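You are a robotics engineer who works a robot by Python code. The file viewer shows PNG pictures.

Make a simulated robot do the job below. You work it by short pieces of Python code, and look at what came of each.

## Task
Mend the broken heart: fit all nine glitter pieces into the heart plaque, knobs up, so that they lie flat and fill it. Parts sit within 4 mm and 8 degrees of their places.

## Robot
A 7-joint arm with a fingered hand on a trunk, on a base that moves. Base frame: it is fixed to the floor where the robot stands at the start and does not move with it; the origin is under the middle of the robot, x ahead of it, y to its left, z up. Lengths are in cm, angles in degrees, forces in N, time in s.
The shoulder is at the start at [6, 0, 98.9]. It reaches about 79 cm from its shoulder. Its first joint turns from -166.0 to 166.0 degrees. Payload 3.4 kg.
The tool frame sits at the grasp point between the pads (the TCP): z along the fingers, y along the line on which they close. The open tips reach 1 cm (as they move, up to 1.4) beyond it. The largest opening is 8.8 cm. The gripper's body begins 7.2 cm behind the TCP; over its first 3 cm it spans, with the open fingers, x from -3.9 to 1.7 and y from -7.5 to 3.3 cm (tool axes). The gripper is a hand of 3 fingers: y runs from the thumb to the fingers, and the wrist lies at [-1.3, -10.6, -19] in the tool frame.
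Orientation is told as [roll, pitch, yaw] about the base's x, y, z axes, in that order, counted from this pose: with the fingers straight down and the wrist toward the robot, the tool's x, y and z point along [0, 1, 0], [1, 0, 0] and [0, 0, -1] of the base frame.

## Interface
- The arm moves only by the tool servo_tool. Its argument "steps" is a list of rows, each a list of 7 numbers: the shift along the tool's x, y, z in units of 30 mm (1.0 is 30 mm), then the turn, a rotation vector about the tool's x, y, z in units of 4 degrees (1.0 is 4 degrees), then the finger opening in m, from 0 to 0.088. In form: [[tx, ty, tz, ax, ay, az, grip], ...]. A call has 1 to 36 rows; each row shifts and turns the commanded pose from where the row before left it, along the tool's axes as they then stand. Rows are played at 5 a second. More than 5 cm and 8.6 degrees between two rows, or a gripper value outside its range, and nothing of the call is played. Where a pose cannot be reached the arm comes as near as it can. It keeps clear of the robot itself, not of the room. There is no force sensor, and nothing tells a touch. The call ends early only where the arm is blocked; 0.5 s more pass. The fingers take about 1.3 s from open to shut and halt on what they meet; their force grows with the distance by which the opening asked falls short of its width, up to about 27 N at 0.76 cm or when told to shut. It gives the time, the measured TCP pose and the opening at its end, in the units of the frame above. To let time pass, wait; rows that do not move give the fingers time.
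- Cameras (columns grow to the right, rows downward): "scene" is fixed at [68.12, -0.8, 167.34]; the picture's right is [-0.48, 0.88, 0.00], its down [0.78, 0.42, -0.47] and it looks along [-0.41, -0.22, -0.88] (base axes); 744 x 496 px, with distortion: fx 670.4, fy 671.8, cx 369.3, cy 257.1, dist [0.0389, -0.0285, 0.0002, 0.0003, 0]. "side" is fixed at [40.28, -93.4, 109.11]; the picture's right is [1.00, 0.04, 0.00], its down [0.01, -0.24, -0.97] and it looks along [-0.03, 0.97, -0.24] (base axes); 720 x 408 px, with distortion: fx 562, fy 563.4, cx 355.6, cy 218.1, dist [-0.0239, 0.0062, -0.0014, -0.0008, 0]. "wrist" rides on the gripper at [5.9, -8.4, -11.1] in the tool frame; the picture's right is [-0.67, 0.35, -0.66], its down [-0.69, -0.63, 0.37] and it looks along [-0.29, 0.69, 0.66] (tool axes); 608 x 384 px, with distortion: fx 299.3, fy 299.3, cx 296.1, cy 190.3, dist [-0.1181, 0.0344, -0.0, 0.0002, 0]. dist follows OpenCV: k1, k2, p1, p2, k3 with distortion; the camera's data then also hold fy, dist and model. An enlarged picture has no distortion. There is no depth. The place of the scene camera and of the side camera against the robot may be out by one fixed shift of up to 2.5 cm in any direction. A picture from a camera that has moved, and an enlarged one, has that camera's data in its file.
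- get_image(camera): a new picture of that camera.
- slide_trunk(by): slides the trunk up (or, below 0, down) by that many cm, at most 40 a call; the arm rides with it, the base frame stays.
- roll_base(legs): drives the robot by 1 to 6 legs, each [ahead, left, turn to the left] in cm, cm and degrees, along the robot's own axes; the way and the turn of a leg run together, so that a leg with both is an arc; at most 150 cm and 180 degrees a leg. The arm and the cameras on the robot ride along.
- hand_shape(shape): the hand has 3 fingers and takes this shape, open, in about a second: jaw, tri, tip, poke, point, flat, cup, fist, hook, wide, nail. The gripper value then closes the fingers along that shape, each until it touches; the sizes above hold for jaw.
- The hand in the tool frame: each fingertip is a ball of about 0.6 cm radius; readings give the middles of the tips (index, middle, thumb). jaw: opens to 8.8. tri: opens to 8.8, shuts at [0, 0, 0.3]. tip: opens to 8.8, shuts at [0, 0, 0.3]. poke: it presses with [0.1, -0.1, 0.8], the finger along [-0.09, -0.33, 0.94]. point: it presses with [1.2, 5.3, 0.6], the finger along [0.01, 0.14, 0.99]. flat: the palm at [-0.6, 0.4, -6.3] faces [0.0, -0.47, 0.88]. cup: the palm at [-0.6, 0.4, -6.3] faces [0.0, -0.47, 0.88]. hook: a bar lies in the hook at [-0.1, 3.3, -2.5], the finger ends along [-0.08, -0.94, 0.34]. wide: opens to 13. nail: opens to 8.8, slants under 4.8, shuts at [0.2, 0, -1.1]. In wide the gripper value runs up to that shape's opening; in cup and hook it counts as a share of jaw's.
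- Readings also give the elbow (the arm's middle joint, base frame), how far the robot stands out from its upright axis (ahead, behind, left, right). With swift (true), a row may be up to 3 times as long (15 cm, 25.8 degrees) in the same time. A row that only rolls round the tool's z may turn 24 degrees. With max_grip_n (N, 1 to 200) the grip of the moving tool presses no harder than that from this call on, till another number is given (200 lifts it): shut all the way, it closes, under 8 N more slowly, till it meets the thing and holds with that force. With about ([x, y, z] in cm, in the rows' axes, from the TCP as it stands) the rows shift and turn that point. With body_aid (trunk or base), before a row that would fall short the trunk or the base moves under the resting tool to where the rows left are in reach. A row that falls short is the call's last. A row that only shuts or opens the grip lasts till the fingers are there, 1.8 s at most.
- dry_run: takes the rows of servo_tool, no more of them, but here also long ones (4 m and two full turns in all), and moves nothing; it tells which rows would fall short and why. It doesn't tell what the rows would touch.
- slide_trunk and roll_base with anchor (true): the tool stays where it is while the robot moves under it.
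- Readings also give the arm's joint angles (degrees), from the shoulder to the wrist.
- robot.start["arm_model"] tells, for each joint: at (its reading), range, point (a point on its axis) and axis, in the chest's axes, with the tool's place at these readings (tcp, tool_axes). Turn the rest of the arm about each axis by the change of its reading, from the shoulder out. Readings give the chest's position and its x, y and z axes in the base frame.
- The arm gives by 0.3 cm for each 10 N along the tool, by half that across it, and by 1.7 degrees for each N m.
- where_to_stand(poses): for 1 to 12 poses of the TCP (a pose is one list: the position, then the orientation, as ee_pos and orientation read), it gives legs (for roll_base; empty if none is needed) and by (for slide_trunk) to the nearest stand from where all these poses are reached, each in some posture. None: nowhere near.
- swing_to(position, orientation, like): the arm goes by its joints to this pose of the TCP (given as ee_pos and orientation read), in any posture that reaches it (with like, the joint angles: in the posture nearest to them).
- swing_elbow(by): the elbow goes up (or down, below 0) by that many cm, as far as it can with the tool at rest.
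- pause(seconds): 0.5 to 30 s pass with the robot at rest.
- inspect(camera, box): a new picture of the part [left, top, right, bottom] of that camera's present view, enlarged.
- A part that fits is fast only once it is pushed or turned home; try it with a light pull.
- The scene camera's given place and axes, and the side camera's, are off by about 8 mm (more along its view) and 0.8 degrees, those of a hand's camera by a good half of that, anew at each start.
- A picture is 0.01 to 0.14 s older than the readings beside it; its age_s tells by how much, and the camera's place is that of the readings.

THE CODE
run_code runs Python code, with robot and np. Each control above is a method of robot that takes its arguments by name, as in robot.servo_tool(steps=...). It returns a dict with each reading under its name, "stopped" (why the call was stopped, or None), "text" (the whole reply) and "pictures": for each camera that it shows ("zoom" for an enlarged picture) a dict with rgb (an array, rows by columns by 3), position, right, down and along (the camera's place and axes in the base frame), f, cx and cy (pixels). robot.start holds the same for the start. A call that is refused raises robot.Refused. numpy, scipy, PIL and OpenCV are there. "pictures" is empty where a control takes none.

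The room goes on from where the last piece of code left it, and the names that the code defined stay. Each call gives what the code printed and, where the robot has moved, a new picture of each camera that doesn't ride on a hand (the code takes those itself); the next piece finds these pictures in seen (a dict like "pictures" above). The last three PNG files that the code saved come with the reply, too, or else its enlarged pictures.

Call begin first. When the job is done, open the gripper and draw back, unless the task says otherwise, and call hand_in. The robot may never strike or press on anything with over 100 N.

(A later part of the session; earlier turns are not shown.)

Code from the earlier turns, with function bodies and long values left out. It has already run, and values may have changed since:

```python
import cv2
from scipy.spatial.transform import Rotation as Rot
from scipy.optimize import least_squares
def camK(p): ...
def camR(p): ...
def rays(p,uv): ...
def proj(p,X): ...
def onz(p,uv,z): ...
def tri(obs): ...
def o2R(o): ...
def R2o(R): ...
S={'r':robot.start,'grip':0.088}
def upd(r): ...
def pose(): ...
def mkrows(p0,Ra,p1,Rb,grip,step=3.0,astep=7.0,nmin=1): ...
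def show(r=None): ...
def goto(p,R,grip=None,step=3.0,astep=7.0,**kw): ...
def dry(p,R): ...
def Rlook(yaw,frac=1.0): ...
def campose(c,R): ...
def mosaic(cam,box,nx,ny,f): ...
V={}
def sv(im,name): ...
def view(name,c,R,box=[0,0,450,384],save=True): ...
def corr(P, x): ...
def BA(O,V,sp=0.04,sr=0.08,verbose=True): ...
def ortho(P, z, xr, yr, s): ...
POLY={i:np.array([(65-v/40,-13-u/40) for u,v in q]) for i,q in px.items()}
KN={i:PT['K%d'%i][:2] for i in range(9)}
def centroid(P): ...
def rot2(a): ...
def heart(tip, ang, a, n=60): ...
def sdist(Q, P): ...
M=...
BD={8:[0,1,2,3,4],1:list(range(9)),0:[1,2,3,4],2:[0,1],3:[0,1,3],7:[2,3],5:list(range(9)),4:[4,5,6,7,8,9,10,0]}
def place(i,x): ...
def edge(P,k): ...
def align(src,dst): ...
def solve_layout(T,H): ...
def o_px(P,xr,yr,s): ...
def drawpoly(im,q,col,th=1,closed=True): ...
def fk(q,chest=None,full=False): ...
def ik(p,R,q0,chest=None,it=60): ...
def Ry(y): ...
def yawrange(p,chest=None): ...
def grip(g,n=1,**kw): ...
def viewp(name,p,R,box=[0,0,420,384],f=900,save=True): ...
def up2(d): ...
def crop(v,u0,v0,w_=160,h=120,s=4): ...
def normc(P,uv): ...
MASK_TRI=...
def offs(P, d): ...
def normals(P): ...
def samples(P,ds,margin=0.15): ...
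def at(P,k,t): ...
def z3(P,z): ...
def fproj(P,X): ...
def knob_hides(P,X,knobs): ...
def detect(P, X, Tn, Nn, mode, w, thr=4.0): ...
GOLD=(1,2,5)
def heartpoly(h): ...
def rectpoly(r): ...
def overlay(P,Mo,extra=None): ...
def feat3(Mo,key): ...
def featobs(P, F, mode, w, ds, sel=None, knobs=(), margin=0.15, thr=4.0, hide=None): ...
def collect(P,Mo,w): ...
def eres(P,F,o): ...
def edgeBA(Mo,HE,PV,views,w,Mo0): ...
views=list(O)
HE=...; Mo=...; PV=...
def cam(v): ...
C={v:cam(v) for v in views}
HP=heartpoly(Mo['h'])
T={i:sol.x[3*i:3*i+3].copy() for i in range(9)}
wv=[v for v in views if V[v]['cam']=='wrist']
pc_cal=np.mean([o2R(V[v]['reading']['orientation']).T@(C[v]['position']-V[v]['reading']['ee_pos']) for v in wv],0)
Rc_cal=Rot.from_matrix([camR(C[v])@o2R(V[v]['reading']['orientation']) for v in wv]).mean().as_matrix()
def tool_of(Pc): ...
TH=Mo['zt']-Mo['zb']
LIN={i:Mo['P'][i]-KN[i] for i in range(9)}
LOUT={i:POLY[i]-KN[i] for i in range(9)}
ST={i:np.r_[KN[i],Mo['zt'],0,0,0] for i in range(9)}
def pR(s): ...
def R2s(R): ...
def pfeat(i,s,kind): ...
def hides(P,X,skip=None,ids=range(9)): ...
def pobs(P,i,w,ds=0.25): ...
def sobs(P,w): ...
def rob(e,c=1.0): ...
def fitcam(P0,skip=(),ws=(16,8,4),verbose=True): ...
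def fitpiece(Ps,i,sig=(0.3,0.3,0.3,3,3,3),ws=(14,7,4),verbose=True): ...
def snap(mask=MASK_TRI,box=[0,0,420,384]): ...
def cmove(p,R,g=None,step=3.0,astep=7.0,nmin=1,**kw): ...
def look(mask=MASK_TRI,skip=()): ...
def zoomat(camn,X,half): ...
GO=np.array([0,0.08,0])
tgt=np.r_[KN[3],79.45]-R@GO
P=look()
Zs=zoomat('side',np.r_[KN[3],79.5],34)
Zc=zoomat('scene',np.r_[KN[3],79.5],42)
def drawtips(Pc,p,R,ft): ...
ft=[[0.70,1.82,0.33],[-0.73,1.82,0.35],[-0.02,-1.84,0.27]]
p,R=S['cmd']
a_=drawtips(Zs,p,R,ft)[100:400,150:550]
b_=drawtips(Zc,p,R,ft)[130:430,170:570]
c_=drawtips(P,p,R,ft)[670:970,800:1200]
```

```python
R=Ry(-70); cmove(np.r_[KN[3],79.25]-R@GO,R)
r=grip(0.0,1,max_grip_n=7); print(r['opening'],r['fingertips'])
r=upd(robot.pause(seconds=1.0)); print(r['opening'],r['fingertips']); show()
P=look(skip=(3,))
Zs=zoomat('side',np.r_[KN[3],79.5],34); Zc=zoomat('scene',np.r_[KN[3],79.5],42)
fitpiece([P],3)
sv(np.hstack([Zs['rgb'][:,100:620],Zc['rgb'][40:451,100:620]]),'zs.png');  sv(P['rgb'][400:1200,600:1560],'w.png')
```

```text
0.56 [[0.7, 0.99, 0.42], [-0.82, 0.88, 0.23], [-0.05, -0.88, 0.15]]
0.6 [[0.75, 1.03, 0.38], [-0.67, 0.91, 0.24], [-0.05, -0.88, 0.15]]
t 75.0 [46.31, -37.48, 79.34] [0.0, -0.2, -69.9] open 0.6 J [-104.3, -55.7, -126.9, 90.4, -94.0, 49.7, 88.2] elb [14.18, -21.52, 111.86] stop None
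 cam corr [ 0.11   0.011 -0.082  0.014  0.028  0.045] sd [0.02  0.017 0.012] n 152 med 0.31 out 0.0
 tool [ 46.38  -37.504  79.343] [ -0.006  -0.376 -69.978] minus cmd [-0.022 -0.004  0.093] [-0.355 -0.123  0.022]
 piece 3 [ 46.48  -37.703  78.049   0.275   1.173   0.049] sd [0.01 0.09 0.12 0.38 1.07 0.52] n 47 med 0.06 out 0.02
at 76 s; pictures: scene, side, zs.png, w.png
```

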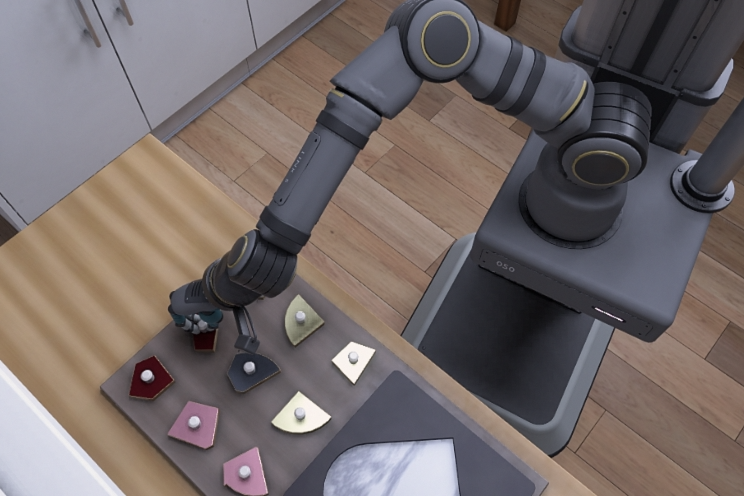

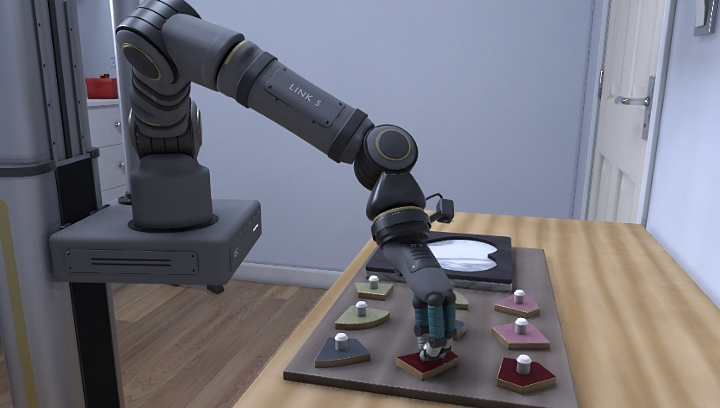

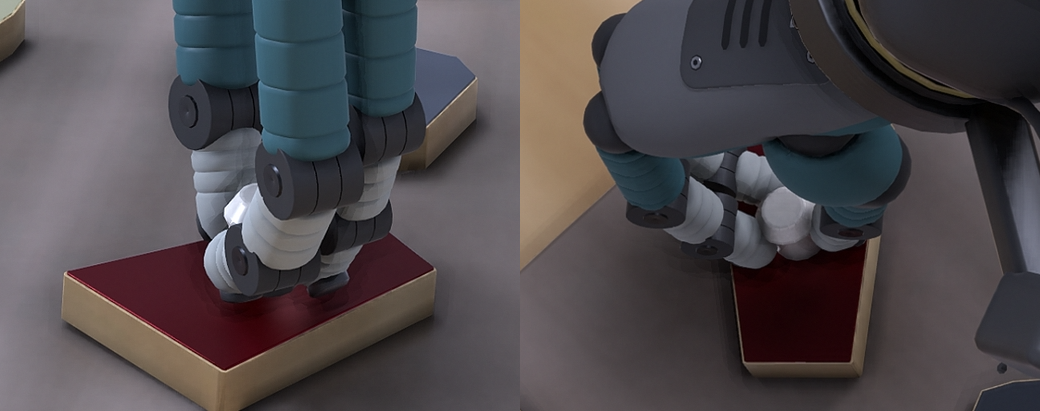

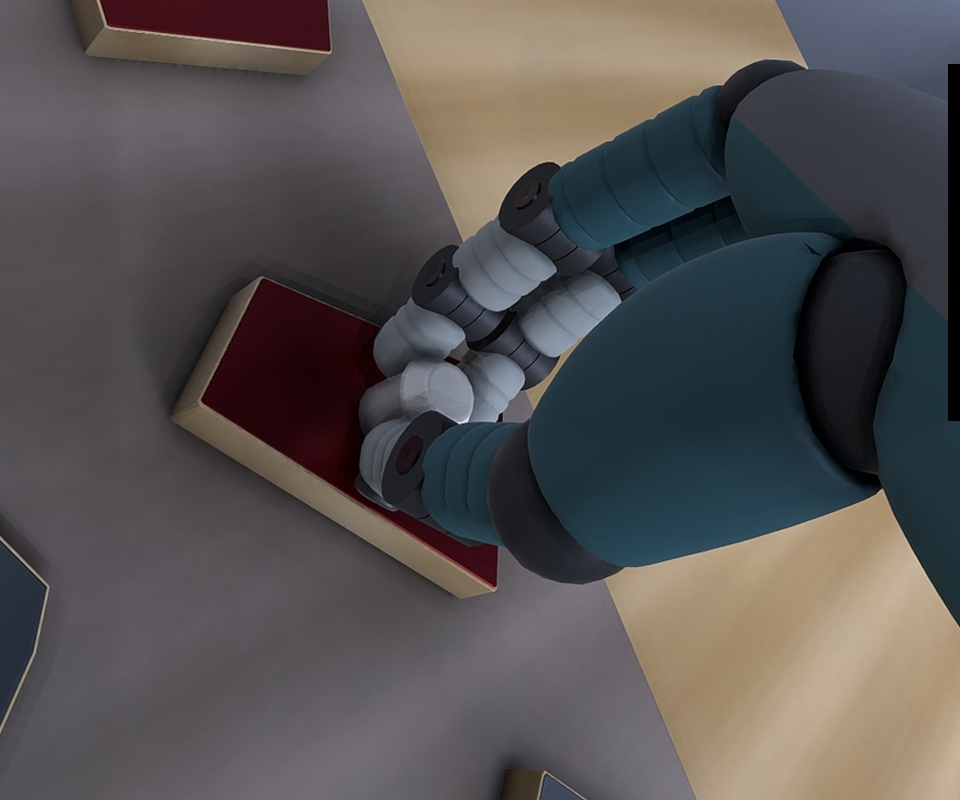

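```python
MASK_G=normc(P,np.array([(365,350),(376,316),(404,293),(408,253),(448,234),(492,203),(502,167),(545,152),(715,77),(740,52),(800,50),(1500,200),(1500,900),(960,645),(880,505),(625,578),(580,593),(518,581),(493,558),(440,553),(388,523),(347,497),(352,440),(352,395),(374,376)])+[600,400])
HELD={}
def sethand(i):
    p,R=S['cmd']; HELD.clear(); HELD.update(i=i,t=R.T@(ST[i][:3]-p),R=R.T@pR(ST[i])); print(' in hand',HELD['t'])
def predict():
    if HELD: p,R=S['cmd']; ST[HELD['i']]=np.r_[p+R@HELD['t'],R2s(R@HELD['R'])]
def handmask(Z):
    # rough silhouette test of the hand for the fixed cameras: capsules in the tool frame
    p,R=S['cmd']; pts=[]
    for a,b,r in [((0.7,1,0.3),(0.7,2.2,-0.3),0.75),((-0.7,1,0.3),(-0.7,2.2,-0.3),0.75),((0.7,2.2,-0.3),(0.7,3.2,-2.3),0.85),((-0.7,2.2,-0.3),(-0.9,3.2,-2.3),0.85),((0.8,3.2,-2.3),(1,2.6,-6),1.0),((-0.8,3.2,-2.3),(-1,2.6,-6),1.0),((0,-0.9,0.2),(0,-2,-1.6),0.8),((0,-2,-1.6),(0,-3.2,-4.2),1.0),((0,-3.2,-4.2),(0,-3,-8),1.6),((-0.5,1.5,-7),(-1,-5,-11),2.6),((-1.2,-6,-12),(-1.3,-10.6,-19),4.5),((5.9,-8.4,-11.1),(2,-7,-12),2.4)]:
        for t in np.linspace(0,1,6): pts.append(np.r_[p+R@(np.array(a)*(1-t)+np.array(b)*t),r])
    Z['balls']=np.array(pts); return Z
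_hides0=hides
def hides(P,X,skip=None,ids=range(9)):
    hid=_hides0(P,X,skip,ids)
    if 'balls' in P:
        d=P['position']-X; d/=np.linalg.norm(d,axis=1)[:,None]; B=P['balls']; v=B[None,:,:3]-X[:,None]; t=(v*d[:,None]).sum(2)
        hid|=((np.linalg.norm(v-t[...,None]*d[:,None],axis=2)<B[:,3])&(t>0)).any(1)
    return hid
def drawp(Pc,ids,extra=None):
    im=Pc['rgb'].copy()
    for i in ids:
        drawpoly(im,fproj(Pc,pfeat(i,ST[i],'out' if i in GOLD else 'in')),(0,255,0))
        for o in Pc.get('PO',{}).get(i,[]):
            for u,v in o['uv']: cv2.circle(im,(int(round(u)),int(round(v))),1,(255,255,0),-1)
    if extra is not None: drawpoly(im,fproj(Pc,extra),(255,0,255))
    return im
def cropat(im,Pc,X,w_,h):
    u,v=fproj(Pc,np.array(X,float)[None])[0]; u=int(np.clip(u-w_/2,0,im.shape[1]-w_)); v=int(np.clip(v-h/2,0,im.shape[0]-h)); return im[v:v+h,u:u+w_]
def measure(i,use=('side','scene'),sig=(0.3,0.3,0.3,3,3,3),ws=(14,7,4),mask=None,draw=True):
    predict(); P=look(MASK_G if mask is None else mask,skip=(i,)); predict()
    Zs=[handmask(zoomat(c,ST[i][:3],34 if c=='side' else 42)) for c in use]
    fitpiece([P]+Zs,i,sig,ws)
    print('  points',[(sum(len(o['k']) for o in Q['PO'][i]),np.round(np.median(np.abs(np.concatenate([eres(Q,pfeat(i,ST[i],o['key'][0]),o) for o in Q['PO'][i]]+[[0]]))),2).item()) for Q in [P]+Zs])
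    if HELD: sethand(i)
    S['P'],S['Zs']=P,Zs
    f=(lambda Q: drawp(Q,[i])) if draw else (lambda Q: Q['rgb'])
    sv(np.hstack([cropat(f(P),P,ST[i][:3],560,408)]+[cropat(f(Z),Z,ST[i][:3],420,408) for Z in Zs]),'m.png')
sethand(3)
p,R=S['cmd']; cmove(p+[0,0,2.0],R,step=0.5); print(S['r']['opening'],S['r']['fingertips'])
measure(3)
```

```text
in hand [0.026 0.213 1.296]
0.46 [[0.75, 1.03, 0.38], [-0.67, 0.91, 0.24], [0.02, -0.79, 0.26]]
 cam corr [ 0.091 -0.046  0.09   0.03   0.037  0.017] sd [0.023 0.02  0.014] n 161 med 0.25 out 0.0
 tool [ 46.475 -37.455  81.351] [ -0.039  -0.371 -69.982] minus cmd [0.095 0.049 0.008] [-0.006  0.032 -0.004]
 piece 3 [ 46.576 -37.616  80.142   0.147   2.298   1.413] sd [0.01 0.01 0.   0.14 0.21 0.12] n 181 med 0.36 out 0.03
  points [(52, 0.5), (82, 0.37), (47, 0.16)]
 in hand [0.041 0.178 1.21 ]
at 77 s; pictures: scene, side, m.png
```

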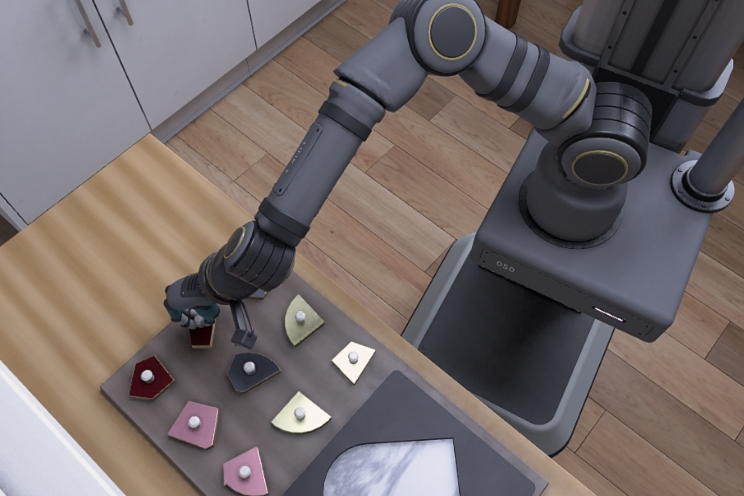

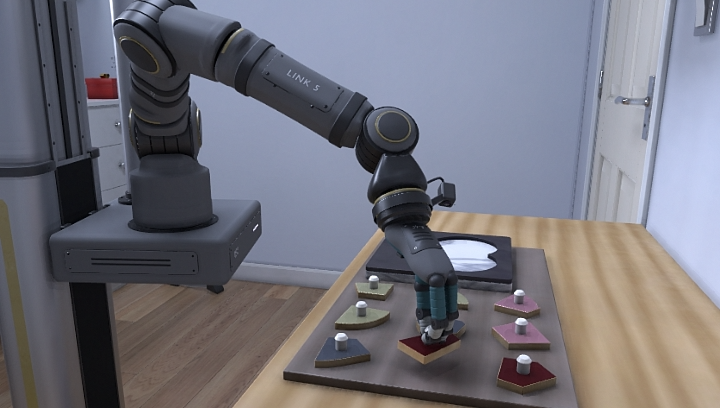

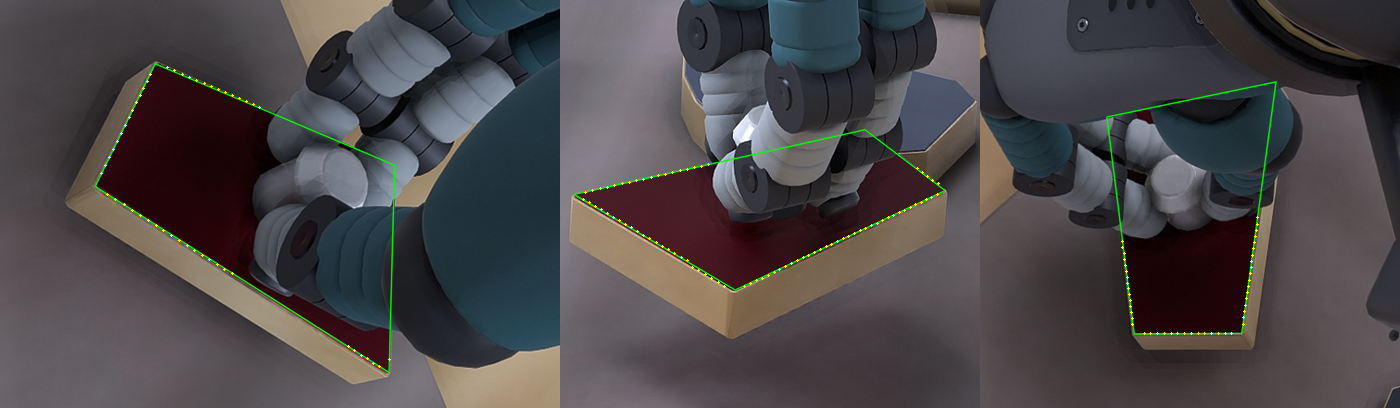

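```python
ZP=Mo['zf']+TH
def toolfor(s): R=pR(s)@HELD['R'].T; return np.array(s[:3])-R@HELD['t'],R
def pmove(x,y,z,yaw,**kw):
    p,R=toolfor(np.array([x,y,z,yaw,0,0])); r=cmove(p,R,**kw); predict(); return r
def carry(i,off=(0,0),z=80.7):
    p,R=S['cmd']; cmove([p[0],p[1],85.5],R,step=1.0)
    s=np.array([T[i][0]+off[0],T[i][1]+off[1],84.3,T[i][2],0,0]); p1,R1=toolfor(s)
    y0=R2o(R)[2]; y1=R2o(R1)[2]; p=S['cmd'][0]
    cmove((p+p1)/2,Ry((y0+y1)/2),step=2,astep=6); cmove(p1,R1,step=2,astep=6)
    pmove(s[0],s[1],z,s[3],step=0.8); show(); print(S['r']['fingertips'])
carry(3,(0.25,-0.05))
measure(3)
sv(cv2.resize(S['P']['rgb'],None,fx=0.5,fy=0.5,interpolation=cv2.INTER_AREA),'w.png')
```

```text
t 84.7 [47.14, -2.67, 82.15] [0.7, -3.0, 24.4] open 0.44 J [-94.9, -60.1, -98.3, 125.7, -81.0, 27.8, 18.6] elb [11.27, -22.44, 111.54] stop None
[[0.66, 1.05, 0.41], [-0.75, 0.85, 0.3], [0.02, -0.77, 0.25]]
 cam corr [-0.03  -0.047 -0.026  0.029 -0.024  0.055] sd [0.021 0.019 0.009] n 213 med 0.12 out 0.0
 tool [46.998 -2.666 82.059] [ 0.683 -3.058 24.429] minus cmd [-0.042 -0.037  0.161] [ 0.183  0.034 -0.015]
 piece 3 [47.152 -2.509 80.901 91.894  0.953 -0.103] sd [0.01 0.01 0.01 0.16 0.21 0.2 ] n 186 med 0.33 out 0.03
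  points [(58, 0.2), (83, 0.3), (45, 0.75)]
 in hand [0.065 0.144 1.168]
at 85 s; pictures: scene, side, m.png, w.png
```

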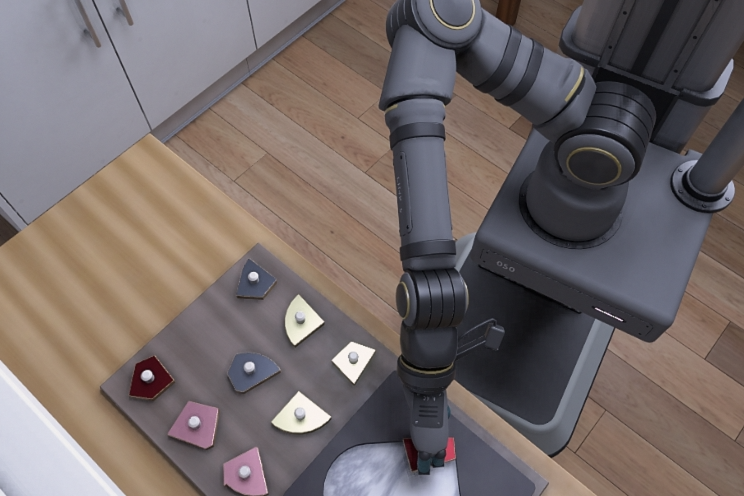

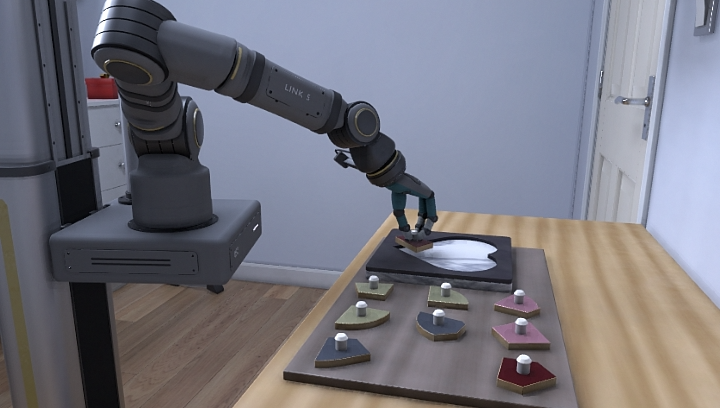

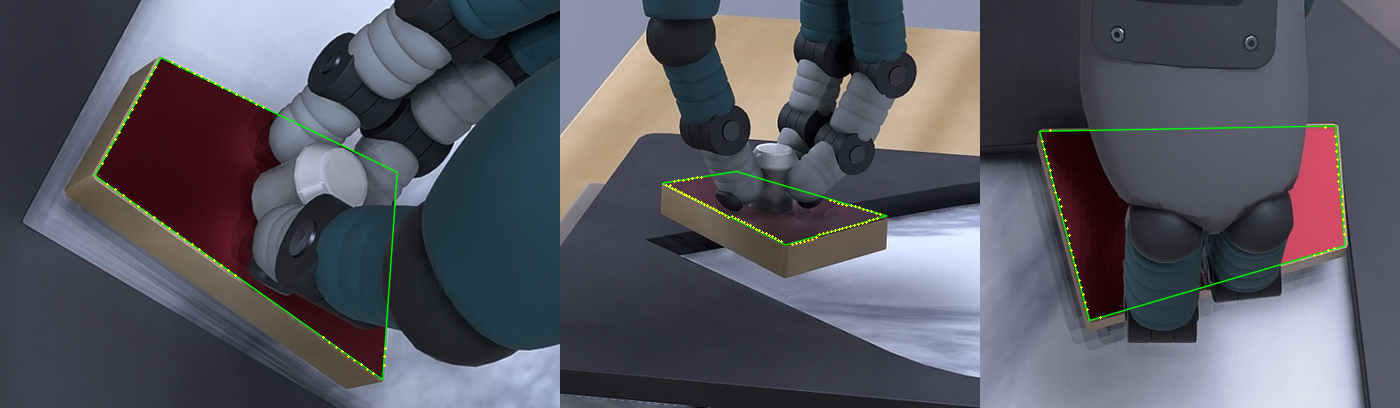

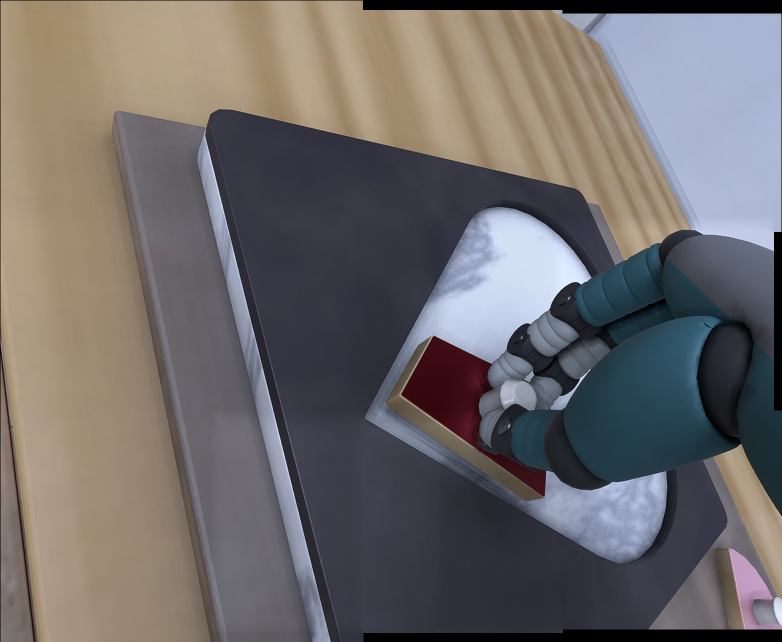

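```python
def dense(Q,ds=0.15):
    k,t=samples(Q,ds,0.0); return np.vstack([Q,at(Q,k,t)])
def poly_at(i,x): return LOUT[i]@rot2(x[2]).T+x[:2]
def gap(A,B): return min((-sdist(dense(A),B)).min(),(-sdist(B,A)).min())
def wallgap(A): return min(sdist(dense(A),HP).min(),(-sdist(HP,A)).min())
def gaps(i,x,others):
    A=poly_at(i,x); d={'wall':round(float(wallgap(A)),3)}
    for j,xj in others.items():
        if j!=i:
            g=gap(A,poly_at(j,xj))
            if g<0.8: d[j]=round(float(g),3)
    return d
def solve_biased(gb=0.02):
    def res(x):
        TT=x[:27].reshape(9,3); PP={i:poly_at(i,TT[i]) for i in range(9)}; out=[]
        for (i,k),(j,l) in M:
            a0,a1=edge(PP[i],k); b0,b1=edge(PP[j],l)
            d=(a1-a0)/np.linalg.norm(a1-a0); n=np.array([d[1],-d[0]])*np.sign(centroid(PP[i])[1])
            out+=[0.3*((b1-a0)@n-x[27]),0.3*((b0-a1)@n-x[27])]
        for i,ks in BD.items(): out+=list((sdist(PP[i][ks],HP)-gb)*min(1,(3/len(ks))**.5))
        return np.array(out)
    sol=least_squares(res,np.r_[np.ravel([T[i] for i in range(9)]),0.2]); return {i:sol.x[3*i:3*i+3] for i in range(9)},sol.x[27]
TB,g=solve_biased(0.03); print(g)
for i in range(9): print(i,TB[i],TB[i]-T[i],gaps(i,TB[i],TB))
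pmove(T[3][0]+0.2,T[3][1]-0.04,80.3,T[3][2],step=0.4); pmove(T[3][0]+0.2,T[3][1]-0.04,ZP+0.15,T[3][2],step=0.3)
measure(3); print(ZP,gaps(3,ST[3][[0,1,3]],{}))
```

```text
0.18067364242649545
0 [  53.549    2.998 -170.288] [-0.009  0.046 -0.626] {'wall': 0.014, 1: 0.152, 2: 0.181, 6: 0.159, 8: 0.195}
1 [ 58.387   3.172 111.206] [ 0.061  0.014 -0.016] {'wall': 0.002, 0: 0.152, 6: 0.656, 8: 0.145}
2 [ 49.486   0.328 139.965] [-0.038  0.031 -0.133] {'wall': 0.031, 0: 0.181, 3: 0.178, 6: 0.171, 7: 0.237}
3 [46.922 -2.426 94.495] [-0.066  0.006 -0.075] {'wall': 0.031, 2: 0.178, 6: 0.306, 7: 0.191}
4 [ 57.58   -7.147 160.267] [ 0.043 -0.04  -0.28 ] {'wall': 0.013, 5: 0.171, 6: 0.209, 7: 0.162, 8: 0.108}
5 [  54.104  -10.337 -129.413] [-0.004 -0.052  0.122] {'wall': 0.01, 4: 0.171, 7: 0.173}
6 [53.753 -2.488 75.183] [-0.005  0.003  0.065] {'wall': 2.836, 0: 0.159, 1: 0.656, 2: 0.171, 3: 0.306, 4: 0.209, 7: 0.13, 8: 0.118}
7 [ 50.756  -6.573 -59.59 ] [-0.01  -0.013  0.129] {'wall': 0.025, 2: 0.237, 3: 0.191, 4: 0.162, 5: 0.173, 6: 0.13}
8 [ 58.632  -1.447 -44.275] [ 0.022 -0.043  0.461] {'wall': -0.021, 0: 0.195, 1: 0.145, 4: 0.108, 6: 0.118}
 cam corr [ 0.002  0.02   0.014 -0.011 -0.011 -0.111] sd [0.019 0.019 0.01 ] n 203 med 0.14 out 0.0
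 tool [47.01  -2.692 80.78 ] [-0.016 -2.494 27.172] minus cmd [-0.032 -0.075 -0.024] [0.078 0.126 0.033]
 piece 3 [47.156 -2.551 79.614 94.621 -0.071  0.229] sd [0.01 0.01 0.01 0.15 0.2  0.2 ] n 186 med 0.33 out 0.01
  points [(58, 0.25), (83, 0.33), (45, 0.5)]
 in hand [0.059 0.143 1.173]
79.4932671240895 {'wall': 0.17}
at 87 s; pictures: scene, side, m.png
```

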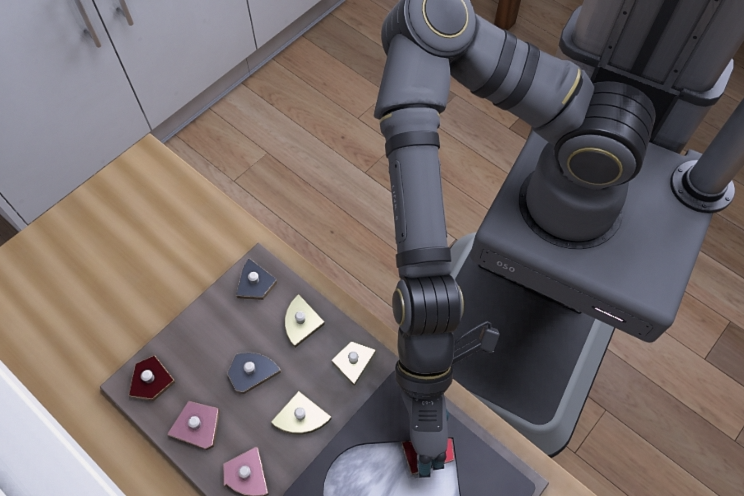

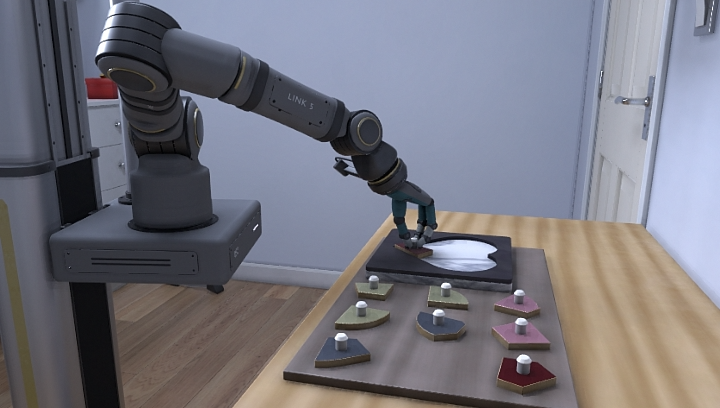

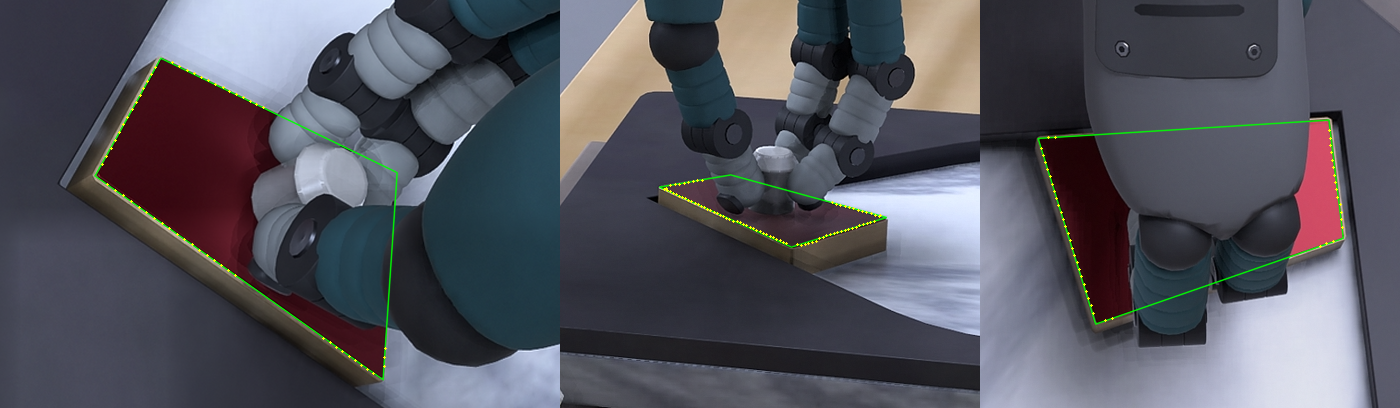

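```python
x=TB[3]; pmove(x[0],x[1],ZP+0.06,x[2],nmin=2); pmove(x[0],x[1],ZP-0.03,x[2],nmin=2)
measure(3); print(ST[3][[0,1,3]]-x,gaps(3,ST[3][[0,1,3]],{}))
```

```text
cam corr [ 0.016 -0.048  0.037 -0.001 -0.011  0.029] sd [0.019 0.018 0.01 ] n 205 med 0.13 out 0.0
 tool [46.749 -2.552 80.657] [-0.024 -2.527 27.187] minus cmd [-0.022  0.016  0.029] [-0.062  0.196  0.14 ]
 piece 3 [46.9   -2.416 79.501 94.483 -0.007 -0.548] sd [0.01 0.01 0.01 0.15 0.2  0.2 ] n 186 med 0.32 out 0.02
  points [(58, 0.23), (83, 0.39), (45, 0.35)]
 in hand [0.052 0.145 1.163]
[-0.022  0.01  -0.012] {'wall': 0.011}
at 89 s; pictures: scene, side, m.png
```

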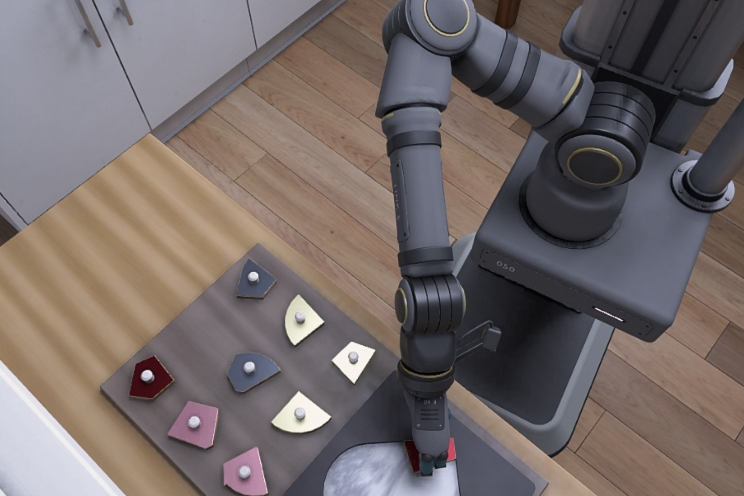

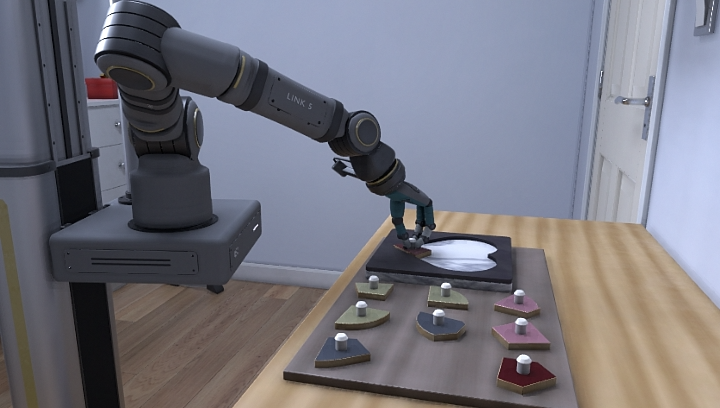

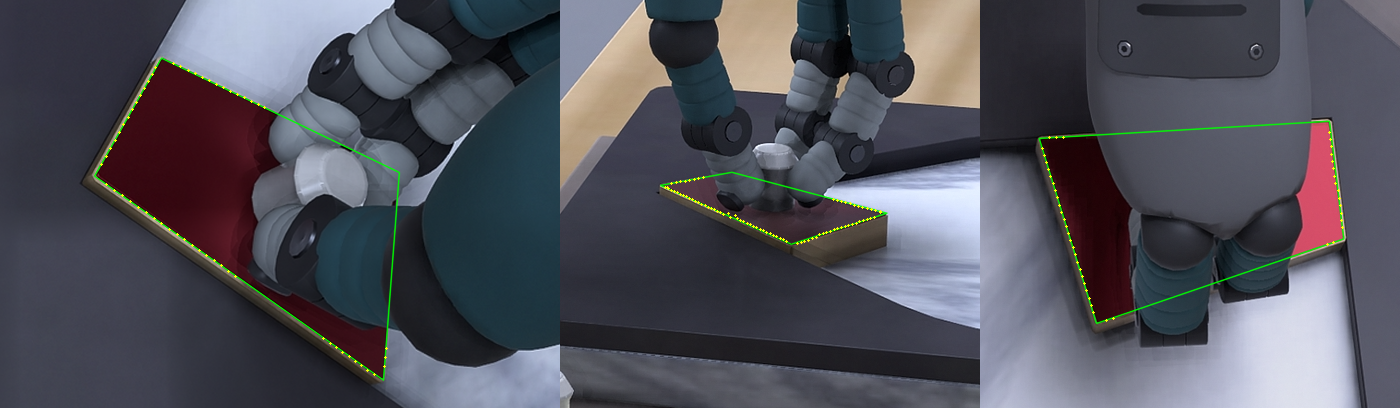

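```python
PLACED={}
def release(i,g=0.024):
    r=grip(g,1); r=upd(robot.pause(seconds=0.7)); print(r['opening'],r['fingertips']); HELD.clear()
    p,R=S['cmd']; cmove(p+[0,0,2.0],R,step=0.6); cmove(p+[0,0,4.0],R,step=1.5)
    before=ST[i].copy()
    measure(i,mask=MASK_TRI,sig=(0.2,0.2,0.1,2,1,1)); PLACED[i]=ST[i][[0,1,3]].copy()
    print('moved',ST[i]-before,'err to nominal',PLACED[i]-T[i],gaps(i,PLACED[i],PLACED))
release(3)
```

```text
2.21 [[0.66, 1.81, 0.32], [-0.67, 1.77, 0.3], [0.02, -1.79, 0.31]]
 cam corr [0.079 0.029 0.015 0.015 0.024 0.039] sd [0.026 0.023 0.01 ] n 205 med 0.14 out 0.0
 tool [46.658 -2.474 84.592] [-0.055 -2.499 27.156] minus cmd [-0.091  0.078 -0.065] [-0.04   0.011 -0.032]
 piece 3 [46.896 -2.413 79.501 94.385 -0.136 -0.52 ] sd [0.01 0.01 0.01 0.13 0.17 0.18] n 231 med 0.25 out 0.01
  points [(95, 0.19), (99, 0.29), (37, 0.28)]
moved [-0.004  0.003  0.    -0.098 -0.129  0.028] err to nominal [-0.092  0.019 -0.185] {'wall': 0.004}
at 93 s; pictures: scene, side, m.png
```

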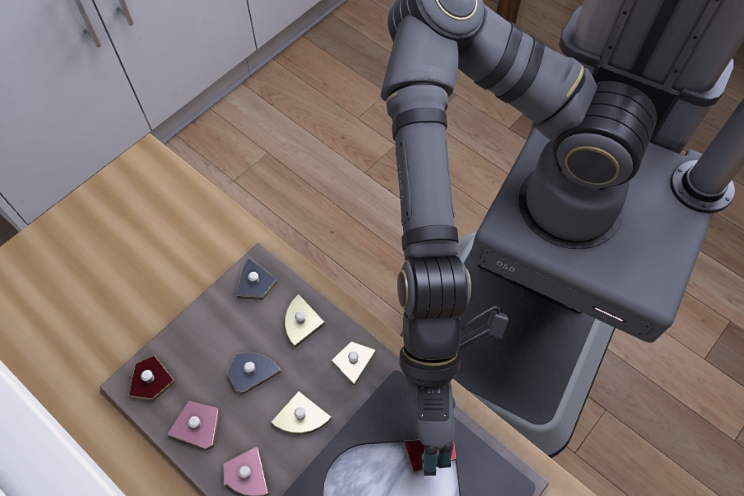

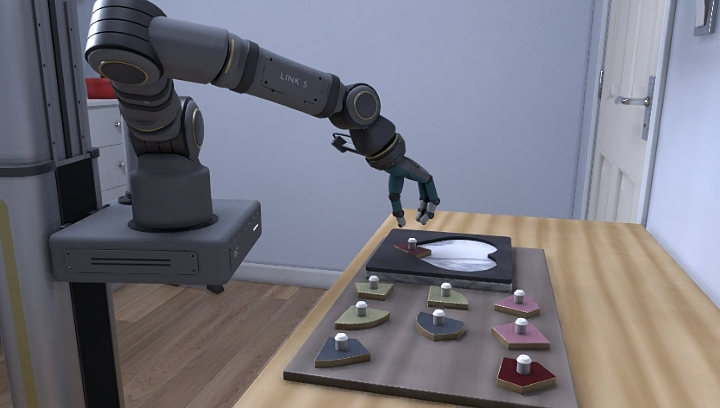

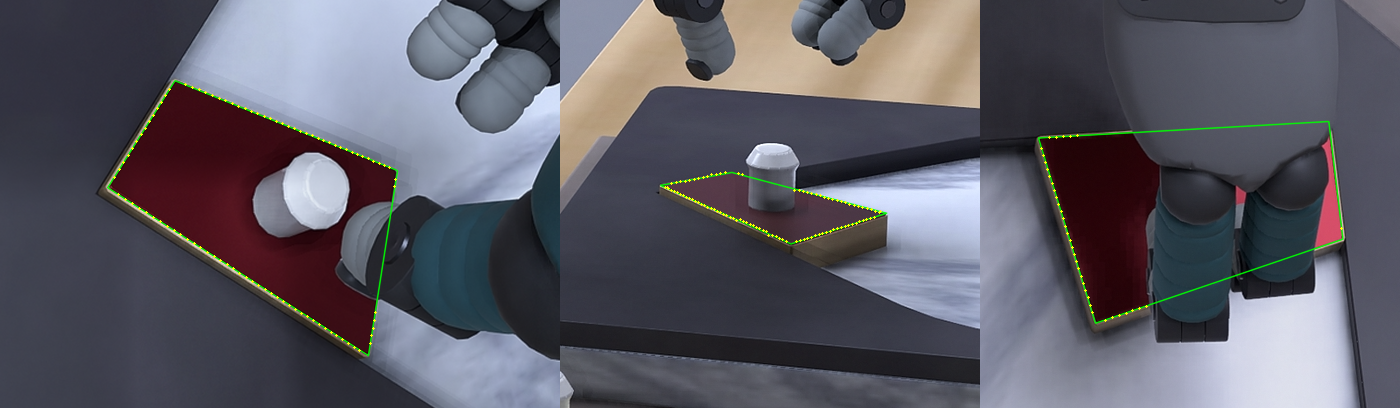

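```python
GO=np.array([0.04,0.15,0])
def transit(p1,y1,z=85.5):
    p,R=S['cmd']; y0=R2o(R)[2]
    if p[2]<z-0.3: cmove([p[0],p[1],z],R,step=1.5)
    p=S['cmd'][0]; p1=np.array([p1[0],p1[1],z])
    cmove((p+p1)/2,Ry((y0+y1)/2),step=2.5,astep=7); cmove(p1,Ry(y1),step=2.5,astep=7)
def pick(i,yaw,force=7):
    R=Ry(yaw); k=ST[i][:3].copy(); tgt=k+[0,0,1.2]-R@GO
    transit(tgt,yaw); cmove(tgt+[0,0,2.0],R,step=1.2); show()
    P=look(); fitpiece([P],i,sig=(0.1,0.1,0.005,1,0.02,0.02),ws=(6,4)); print(' shift',ST[i][:3]-k)
    cmove(tgt,R,step=0.6); P=look()
    e=S['cmd'][0]-tgt
    if np.abs(e).max()>0.07: cmove(tgt,R)
    r=grip(0.0,1,max_grip_n=force); r=upd(robot.pause(seconds=1.0)); print(r['opening'],r['fingertips'])
    sethand(i); p,R=S['cmd']; cmove(p+[0,0,2.0],R,step=0.5); upd(robot.pause(seconds=1.0)); print(S['r']['opening'],S['r']['fingertips'])
    measure(i,ws=(20,10,5,4))
pick(2,-60)
```

```text
t 99.0 [40.4, -16.86, 81.25] [0.3, 0.0, -60.1] open 2.21 J [-97.5, -30.0, -110.1, 133.4, -94.4, 48.5, 115.4] elb [11.02, -13.48, 121.11] stop None
 cam corr [-0.035 -0.08   0.107 -0.038  0.093 -0.005] sd [0.012 0.015 0.009] n 396 med 0.17 out 0.0
 tool [ 40.371 -16.939  81.292] [  0.168  -0.055 -60.033] minus cmd [-0.011  0.056 -0.01 ] [ 0.036 -0.173 -0.033]
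 piece 2 [ 40.492 -17.142  78.103  -0.235  -0.     -0.   ] sd [0.01 0.01 0.   0.26 0.02 0.02] n 61 med 0.32 out 0.0
 shift [ 0.001 -0.037  0.001]
 cam corr [-0.038  0.004 -0.122 -0.12  -0.    -0.036] sd [0.01  0.013 0.008] n 346 med 0.17 out 0.0
 tool [ 40.495 -17.029  79.271] [  0.169  -0.048 -60.025] minus cmd [ 0.113 -0.034 -0.031] [ 0.042 -0.17  -0.025]
0.72 [[0.82, 1.06, 0.32], [-0.74, 0.79, 0.3], [0.0, -0.89, 0.17]]
 in hand [0.022 0.183 1.199]
0.47 [[0.86, 0.99, 0.43], [-0.74, 0.79, 0.3], [-0.03, -0.83, 0.29]]
 cam corr [ 0.093 -0.04  -0.065 -0.005  0.075 -0.191] sd [0.012 0.016 0.009] n 346 med 0.14 out 0.0
 tool [ 40.422 -16.993  81.317] [ -0.321  -0.067 -60.051] minus cmd [0.04  0.002 0.015] [-0.218  0.244 -0.051]
 piece 2 [ 40.571 -17.165  80.197   4.124   1.216   3.327] sd [0.01 0.02 0.01 0.31 0.58 0.4 ] n 176 med 0.2 out 0.0
  points [(59, 0.31), (72, 0.13), (45, 0.27)]
 in hand [0.05  0.222 1.119]
at 106 s; pictures: scene, side, m.png
```

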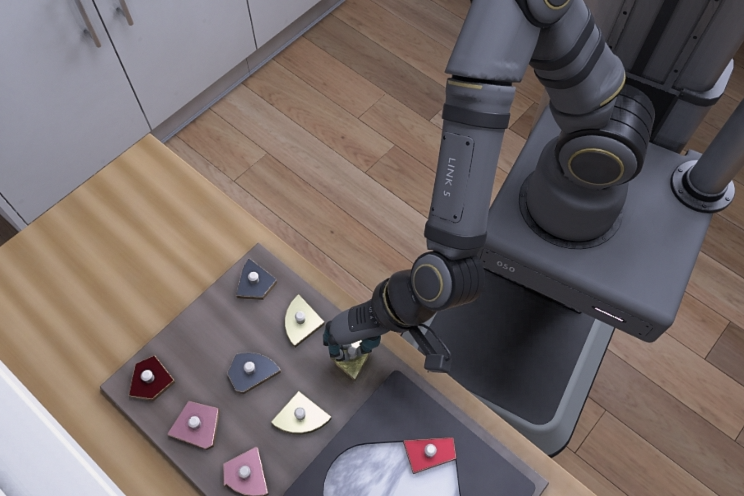

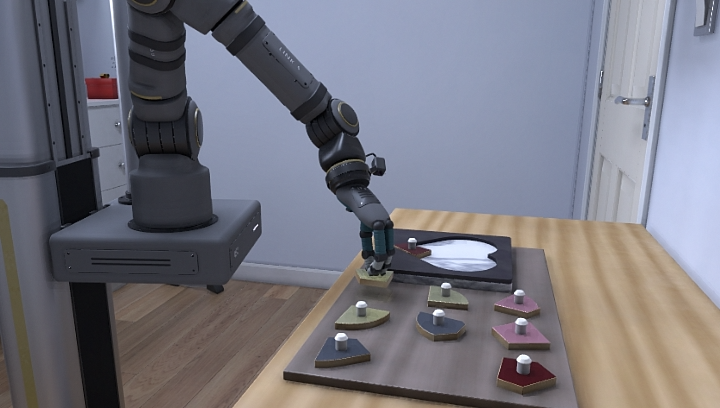

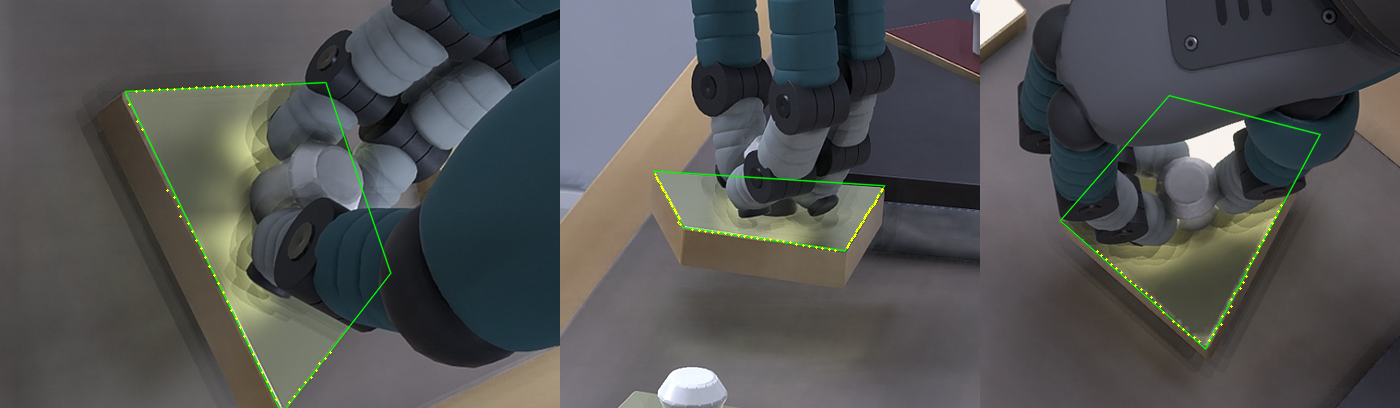

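```python
def best_entry(i,maxoff=0.25):
    # offset from the target that gives the most room all round
    best=None
    for r_ in (0,0.03,0.06,0.1,0.15,0.2,0.25):
        if r_>maxoff: break
        for a_ in (range(0,360,20) if r_ else [0]):
            x=TB[i]+[r_*np.cos(np.radians(a_)),r_*np.sin(np.radians(a_)),0]; g=min(gaps(i,x,PLACED).values())-0.1*r_
            if best is None or g>best[0]: best=(g,x)
    print('entry',best[1],best[1]-TB[i],gaps(i,best[1],PLACED)); return best[1]
E=best_entry(2)
carry(2,E[:2]-T[2][:2])
measure(2,ws=(20,10,5,4))
```

```text
entry [ 49.721   0.242 139.965] [ 0.235 -0.086  0.   ] {'wall': 0.229, 3: 0.279}
t 115.3 [49.75, 0.03, 81.92] [1.7, -3.2, 75.6] open 0.49 J [-115.3, -70.0, -104.0, 93.5, -31.3, 56.4, -68.0] elb [19.39, -20.82, 107.03] stop None
[[0.86, 1.11, 0.33], [-0.75, 0.76, 0.32], [0.04, -0.84, 0.19]]
 cam corr [ 0.048 -0.05  -0.023 -0.006  0.013 -0.091] sd [0.02  0.016 0.011] n 146 med 0.16 out 0.05
 tool [49.601 -0.016 81.952] [ 1.711 -3.13  75.754] minus cmd [-0.138  0.032  0.147] [ 0.278 -0.323 -0.16 ]
 piece 2 [ 49.566   0.29   80.883 140.777  -0.474   2.506] sd [0.02 0.02 0.02 0.4  0.64 0.71] n 125 med 0.08 out 0.01
  points [(67, 0.06), (57, 0.09), (1, 0.61)]
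 in hand [0.077 0.229 1.086]
at 116 s; pictures: scene, side, m.png
```

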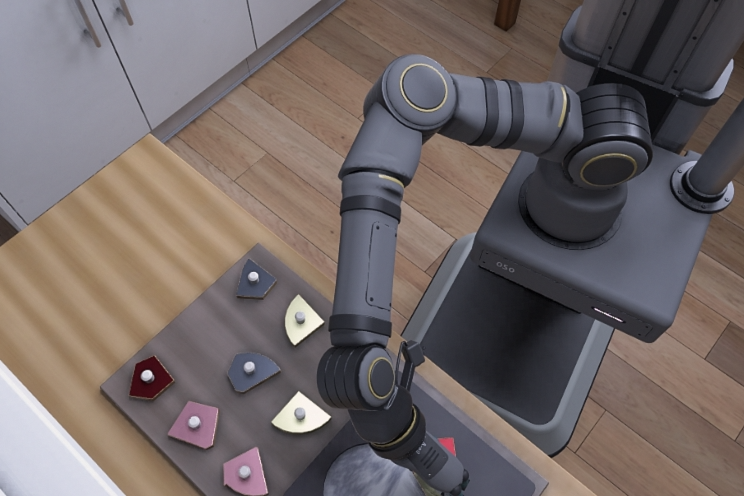

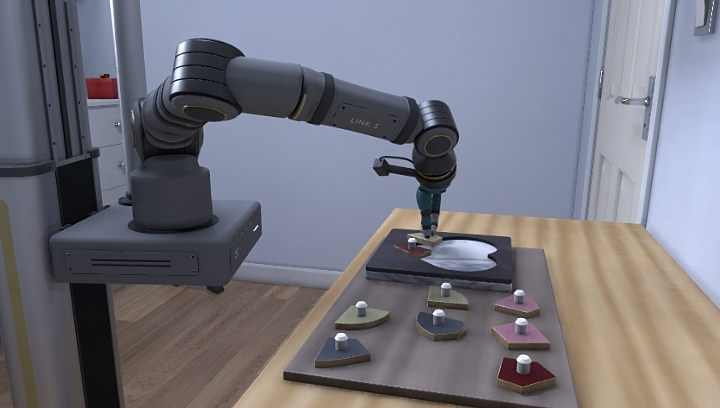

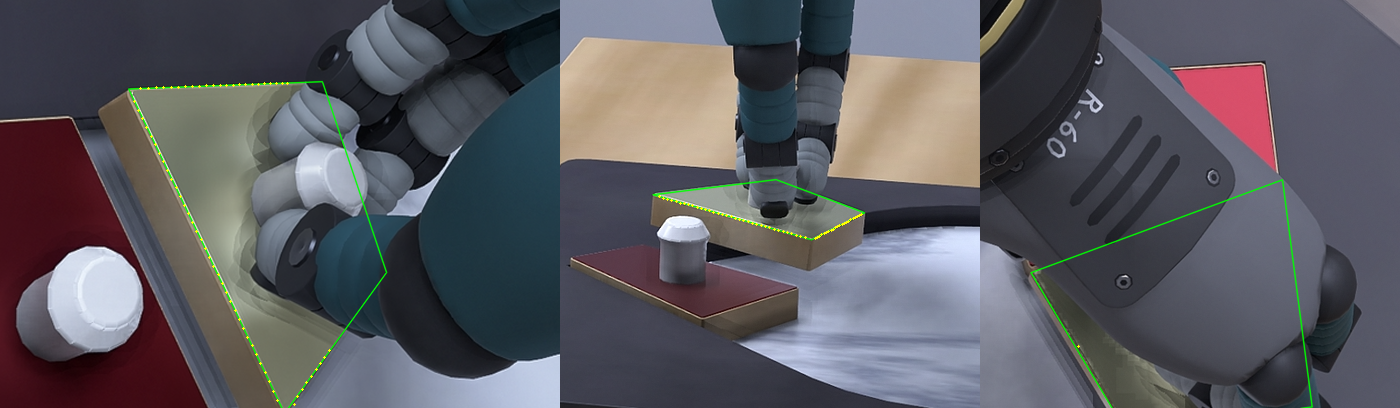

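```python
pmove(E[0],E[1],80.6,E[2],step=0.3); measure(2); print(gaps(2,ST[2][[0,1,3]],PLACED))
pmove(E[0],E[1],80.5,E[2]); pmove(E[0],E[1],ZP+0.12,E[2],step=0.25); measure(2); print(gaps(2,ST[2][[0,1,3]],PLACED))
```

```text
cam corr [ 0.071 -0.055  0.054  0.013  0.071 -0.013] sd [0.019 0.015 0.011] n 143 med 0.13 out 0.04
 tool [49.713 -0.082 81.69 ] [-0.281 -4.08  75.218] minus cmd [ 0.008 -0.01   0.023] [-0.036  0.347  0.163]
 piece 2 [ 49.722   0.233  80.62  140.114  -0.256   0.368] sd [0.02 0.02 0.02 0.42 0.63 0.8 ] n 126 med 0.1 out 0.0
  points [(67, 0.06), (50, 0.15), (9, 0.99)]
 in hand [0.077 0.23  1.088]
{'wall': 0.231, 3: 0.266}
 cam corr [-0.022  0.037 -0.066 -0.     0.012 -0.089] sd [0.018 0.014 0.011] n 142 med 0.18 out 0.1
 tool [49.733 -0.144 80.626] [-0.675 -4.406 75.224] minus cmd [ 0.028 -0.066 -0.056] [-0.041 -0.096  0.126]
 piece 2 [ 49.756   0.175  79.57  138.406  -0.651  -0.329] sd [0.03 0.03 0.02 0.49 0.6  0.98] n 110 med 0.11 out 0.0
  points [(55, 0.07), (45, 0.13), (10, 0.53)]
 in hand [0.071 0.232 1.076]
{'wall': 0.237, 3: 0.216}
at 119 s; pictures: scene, side, m.png
```

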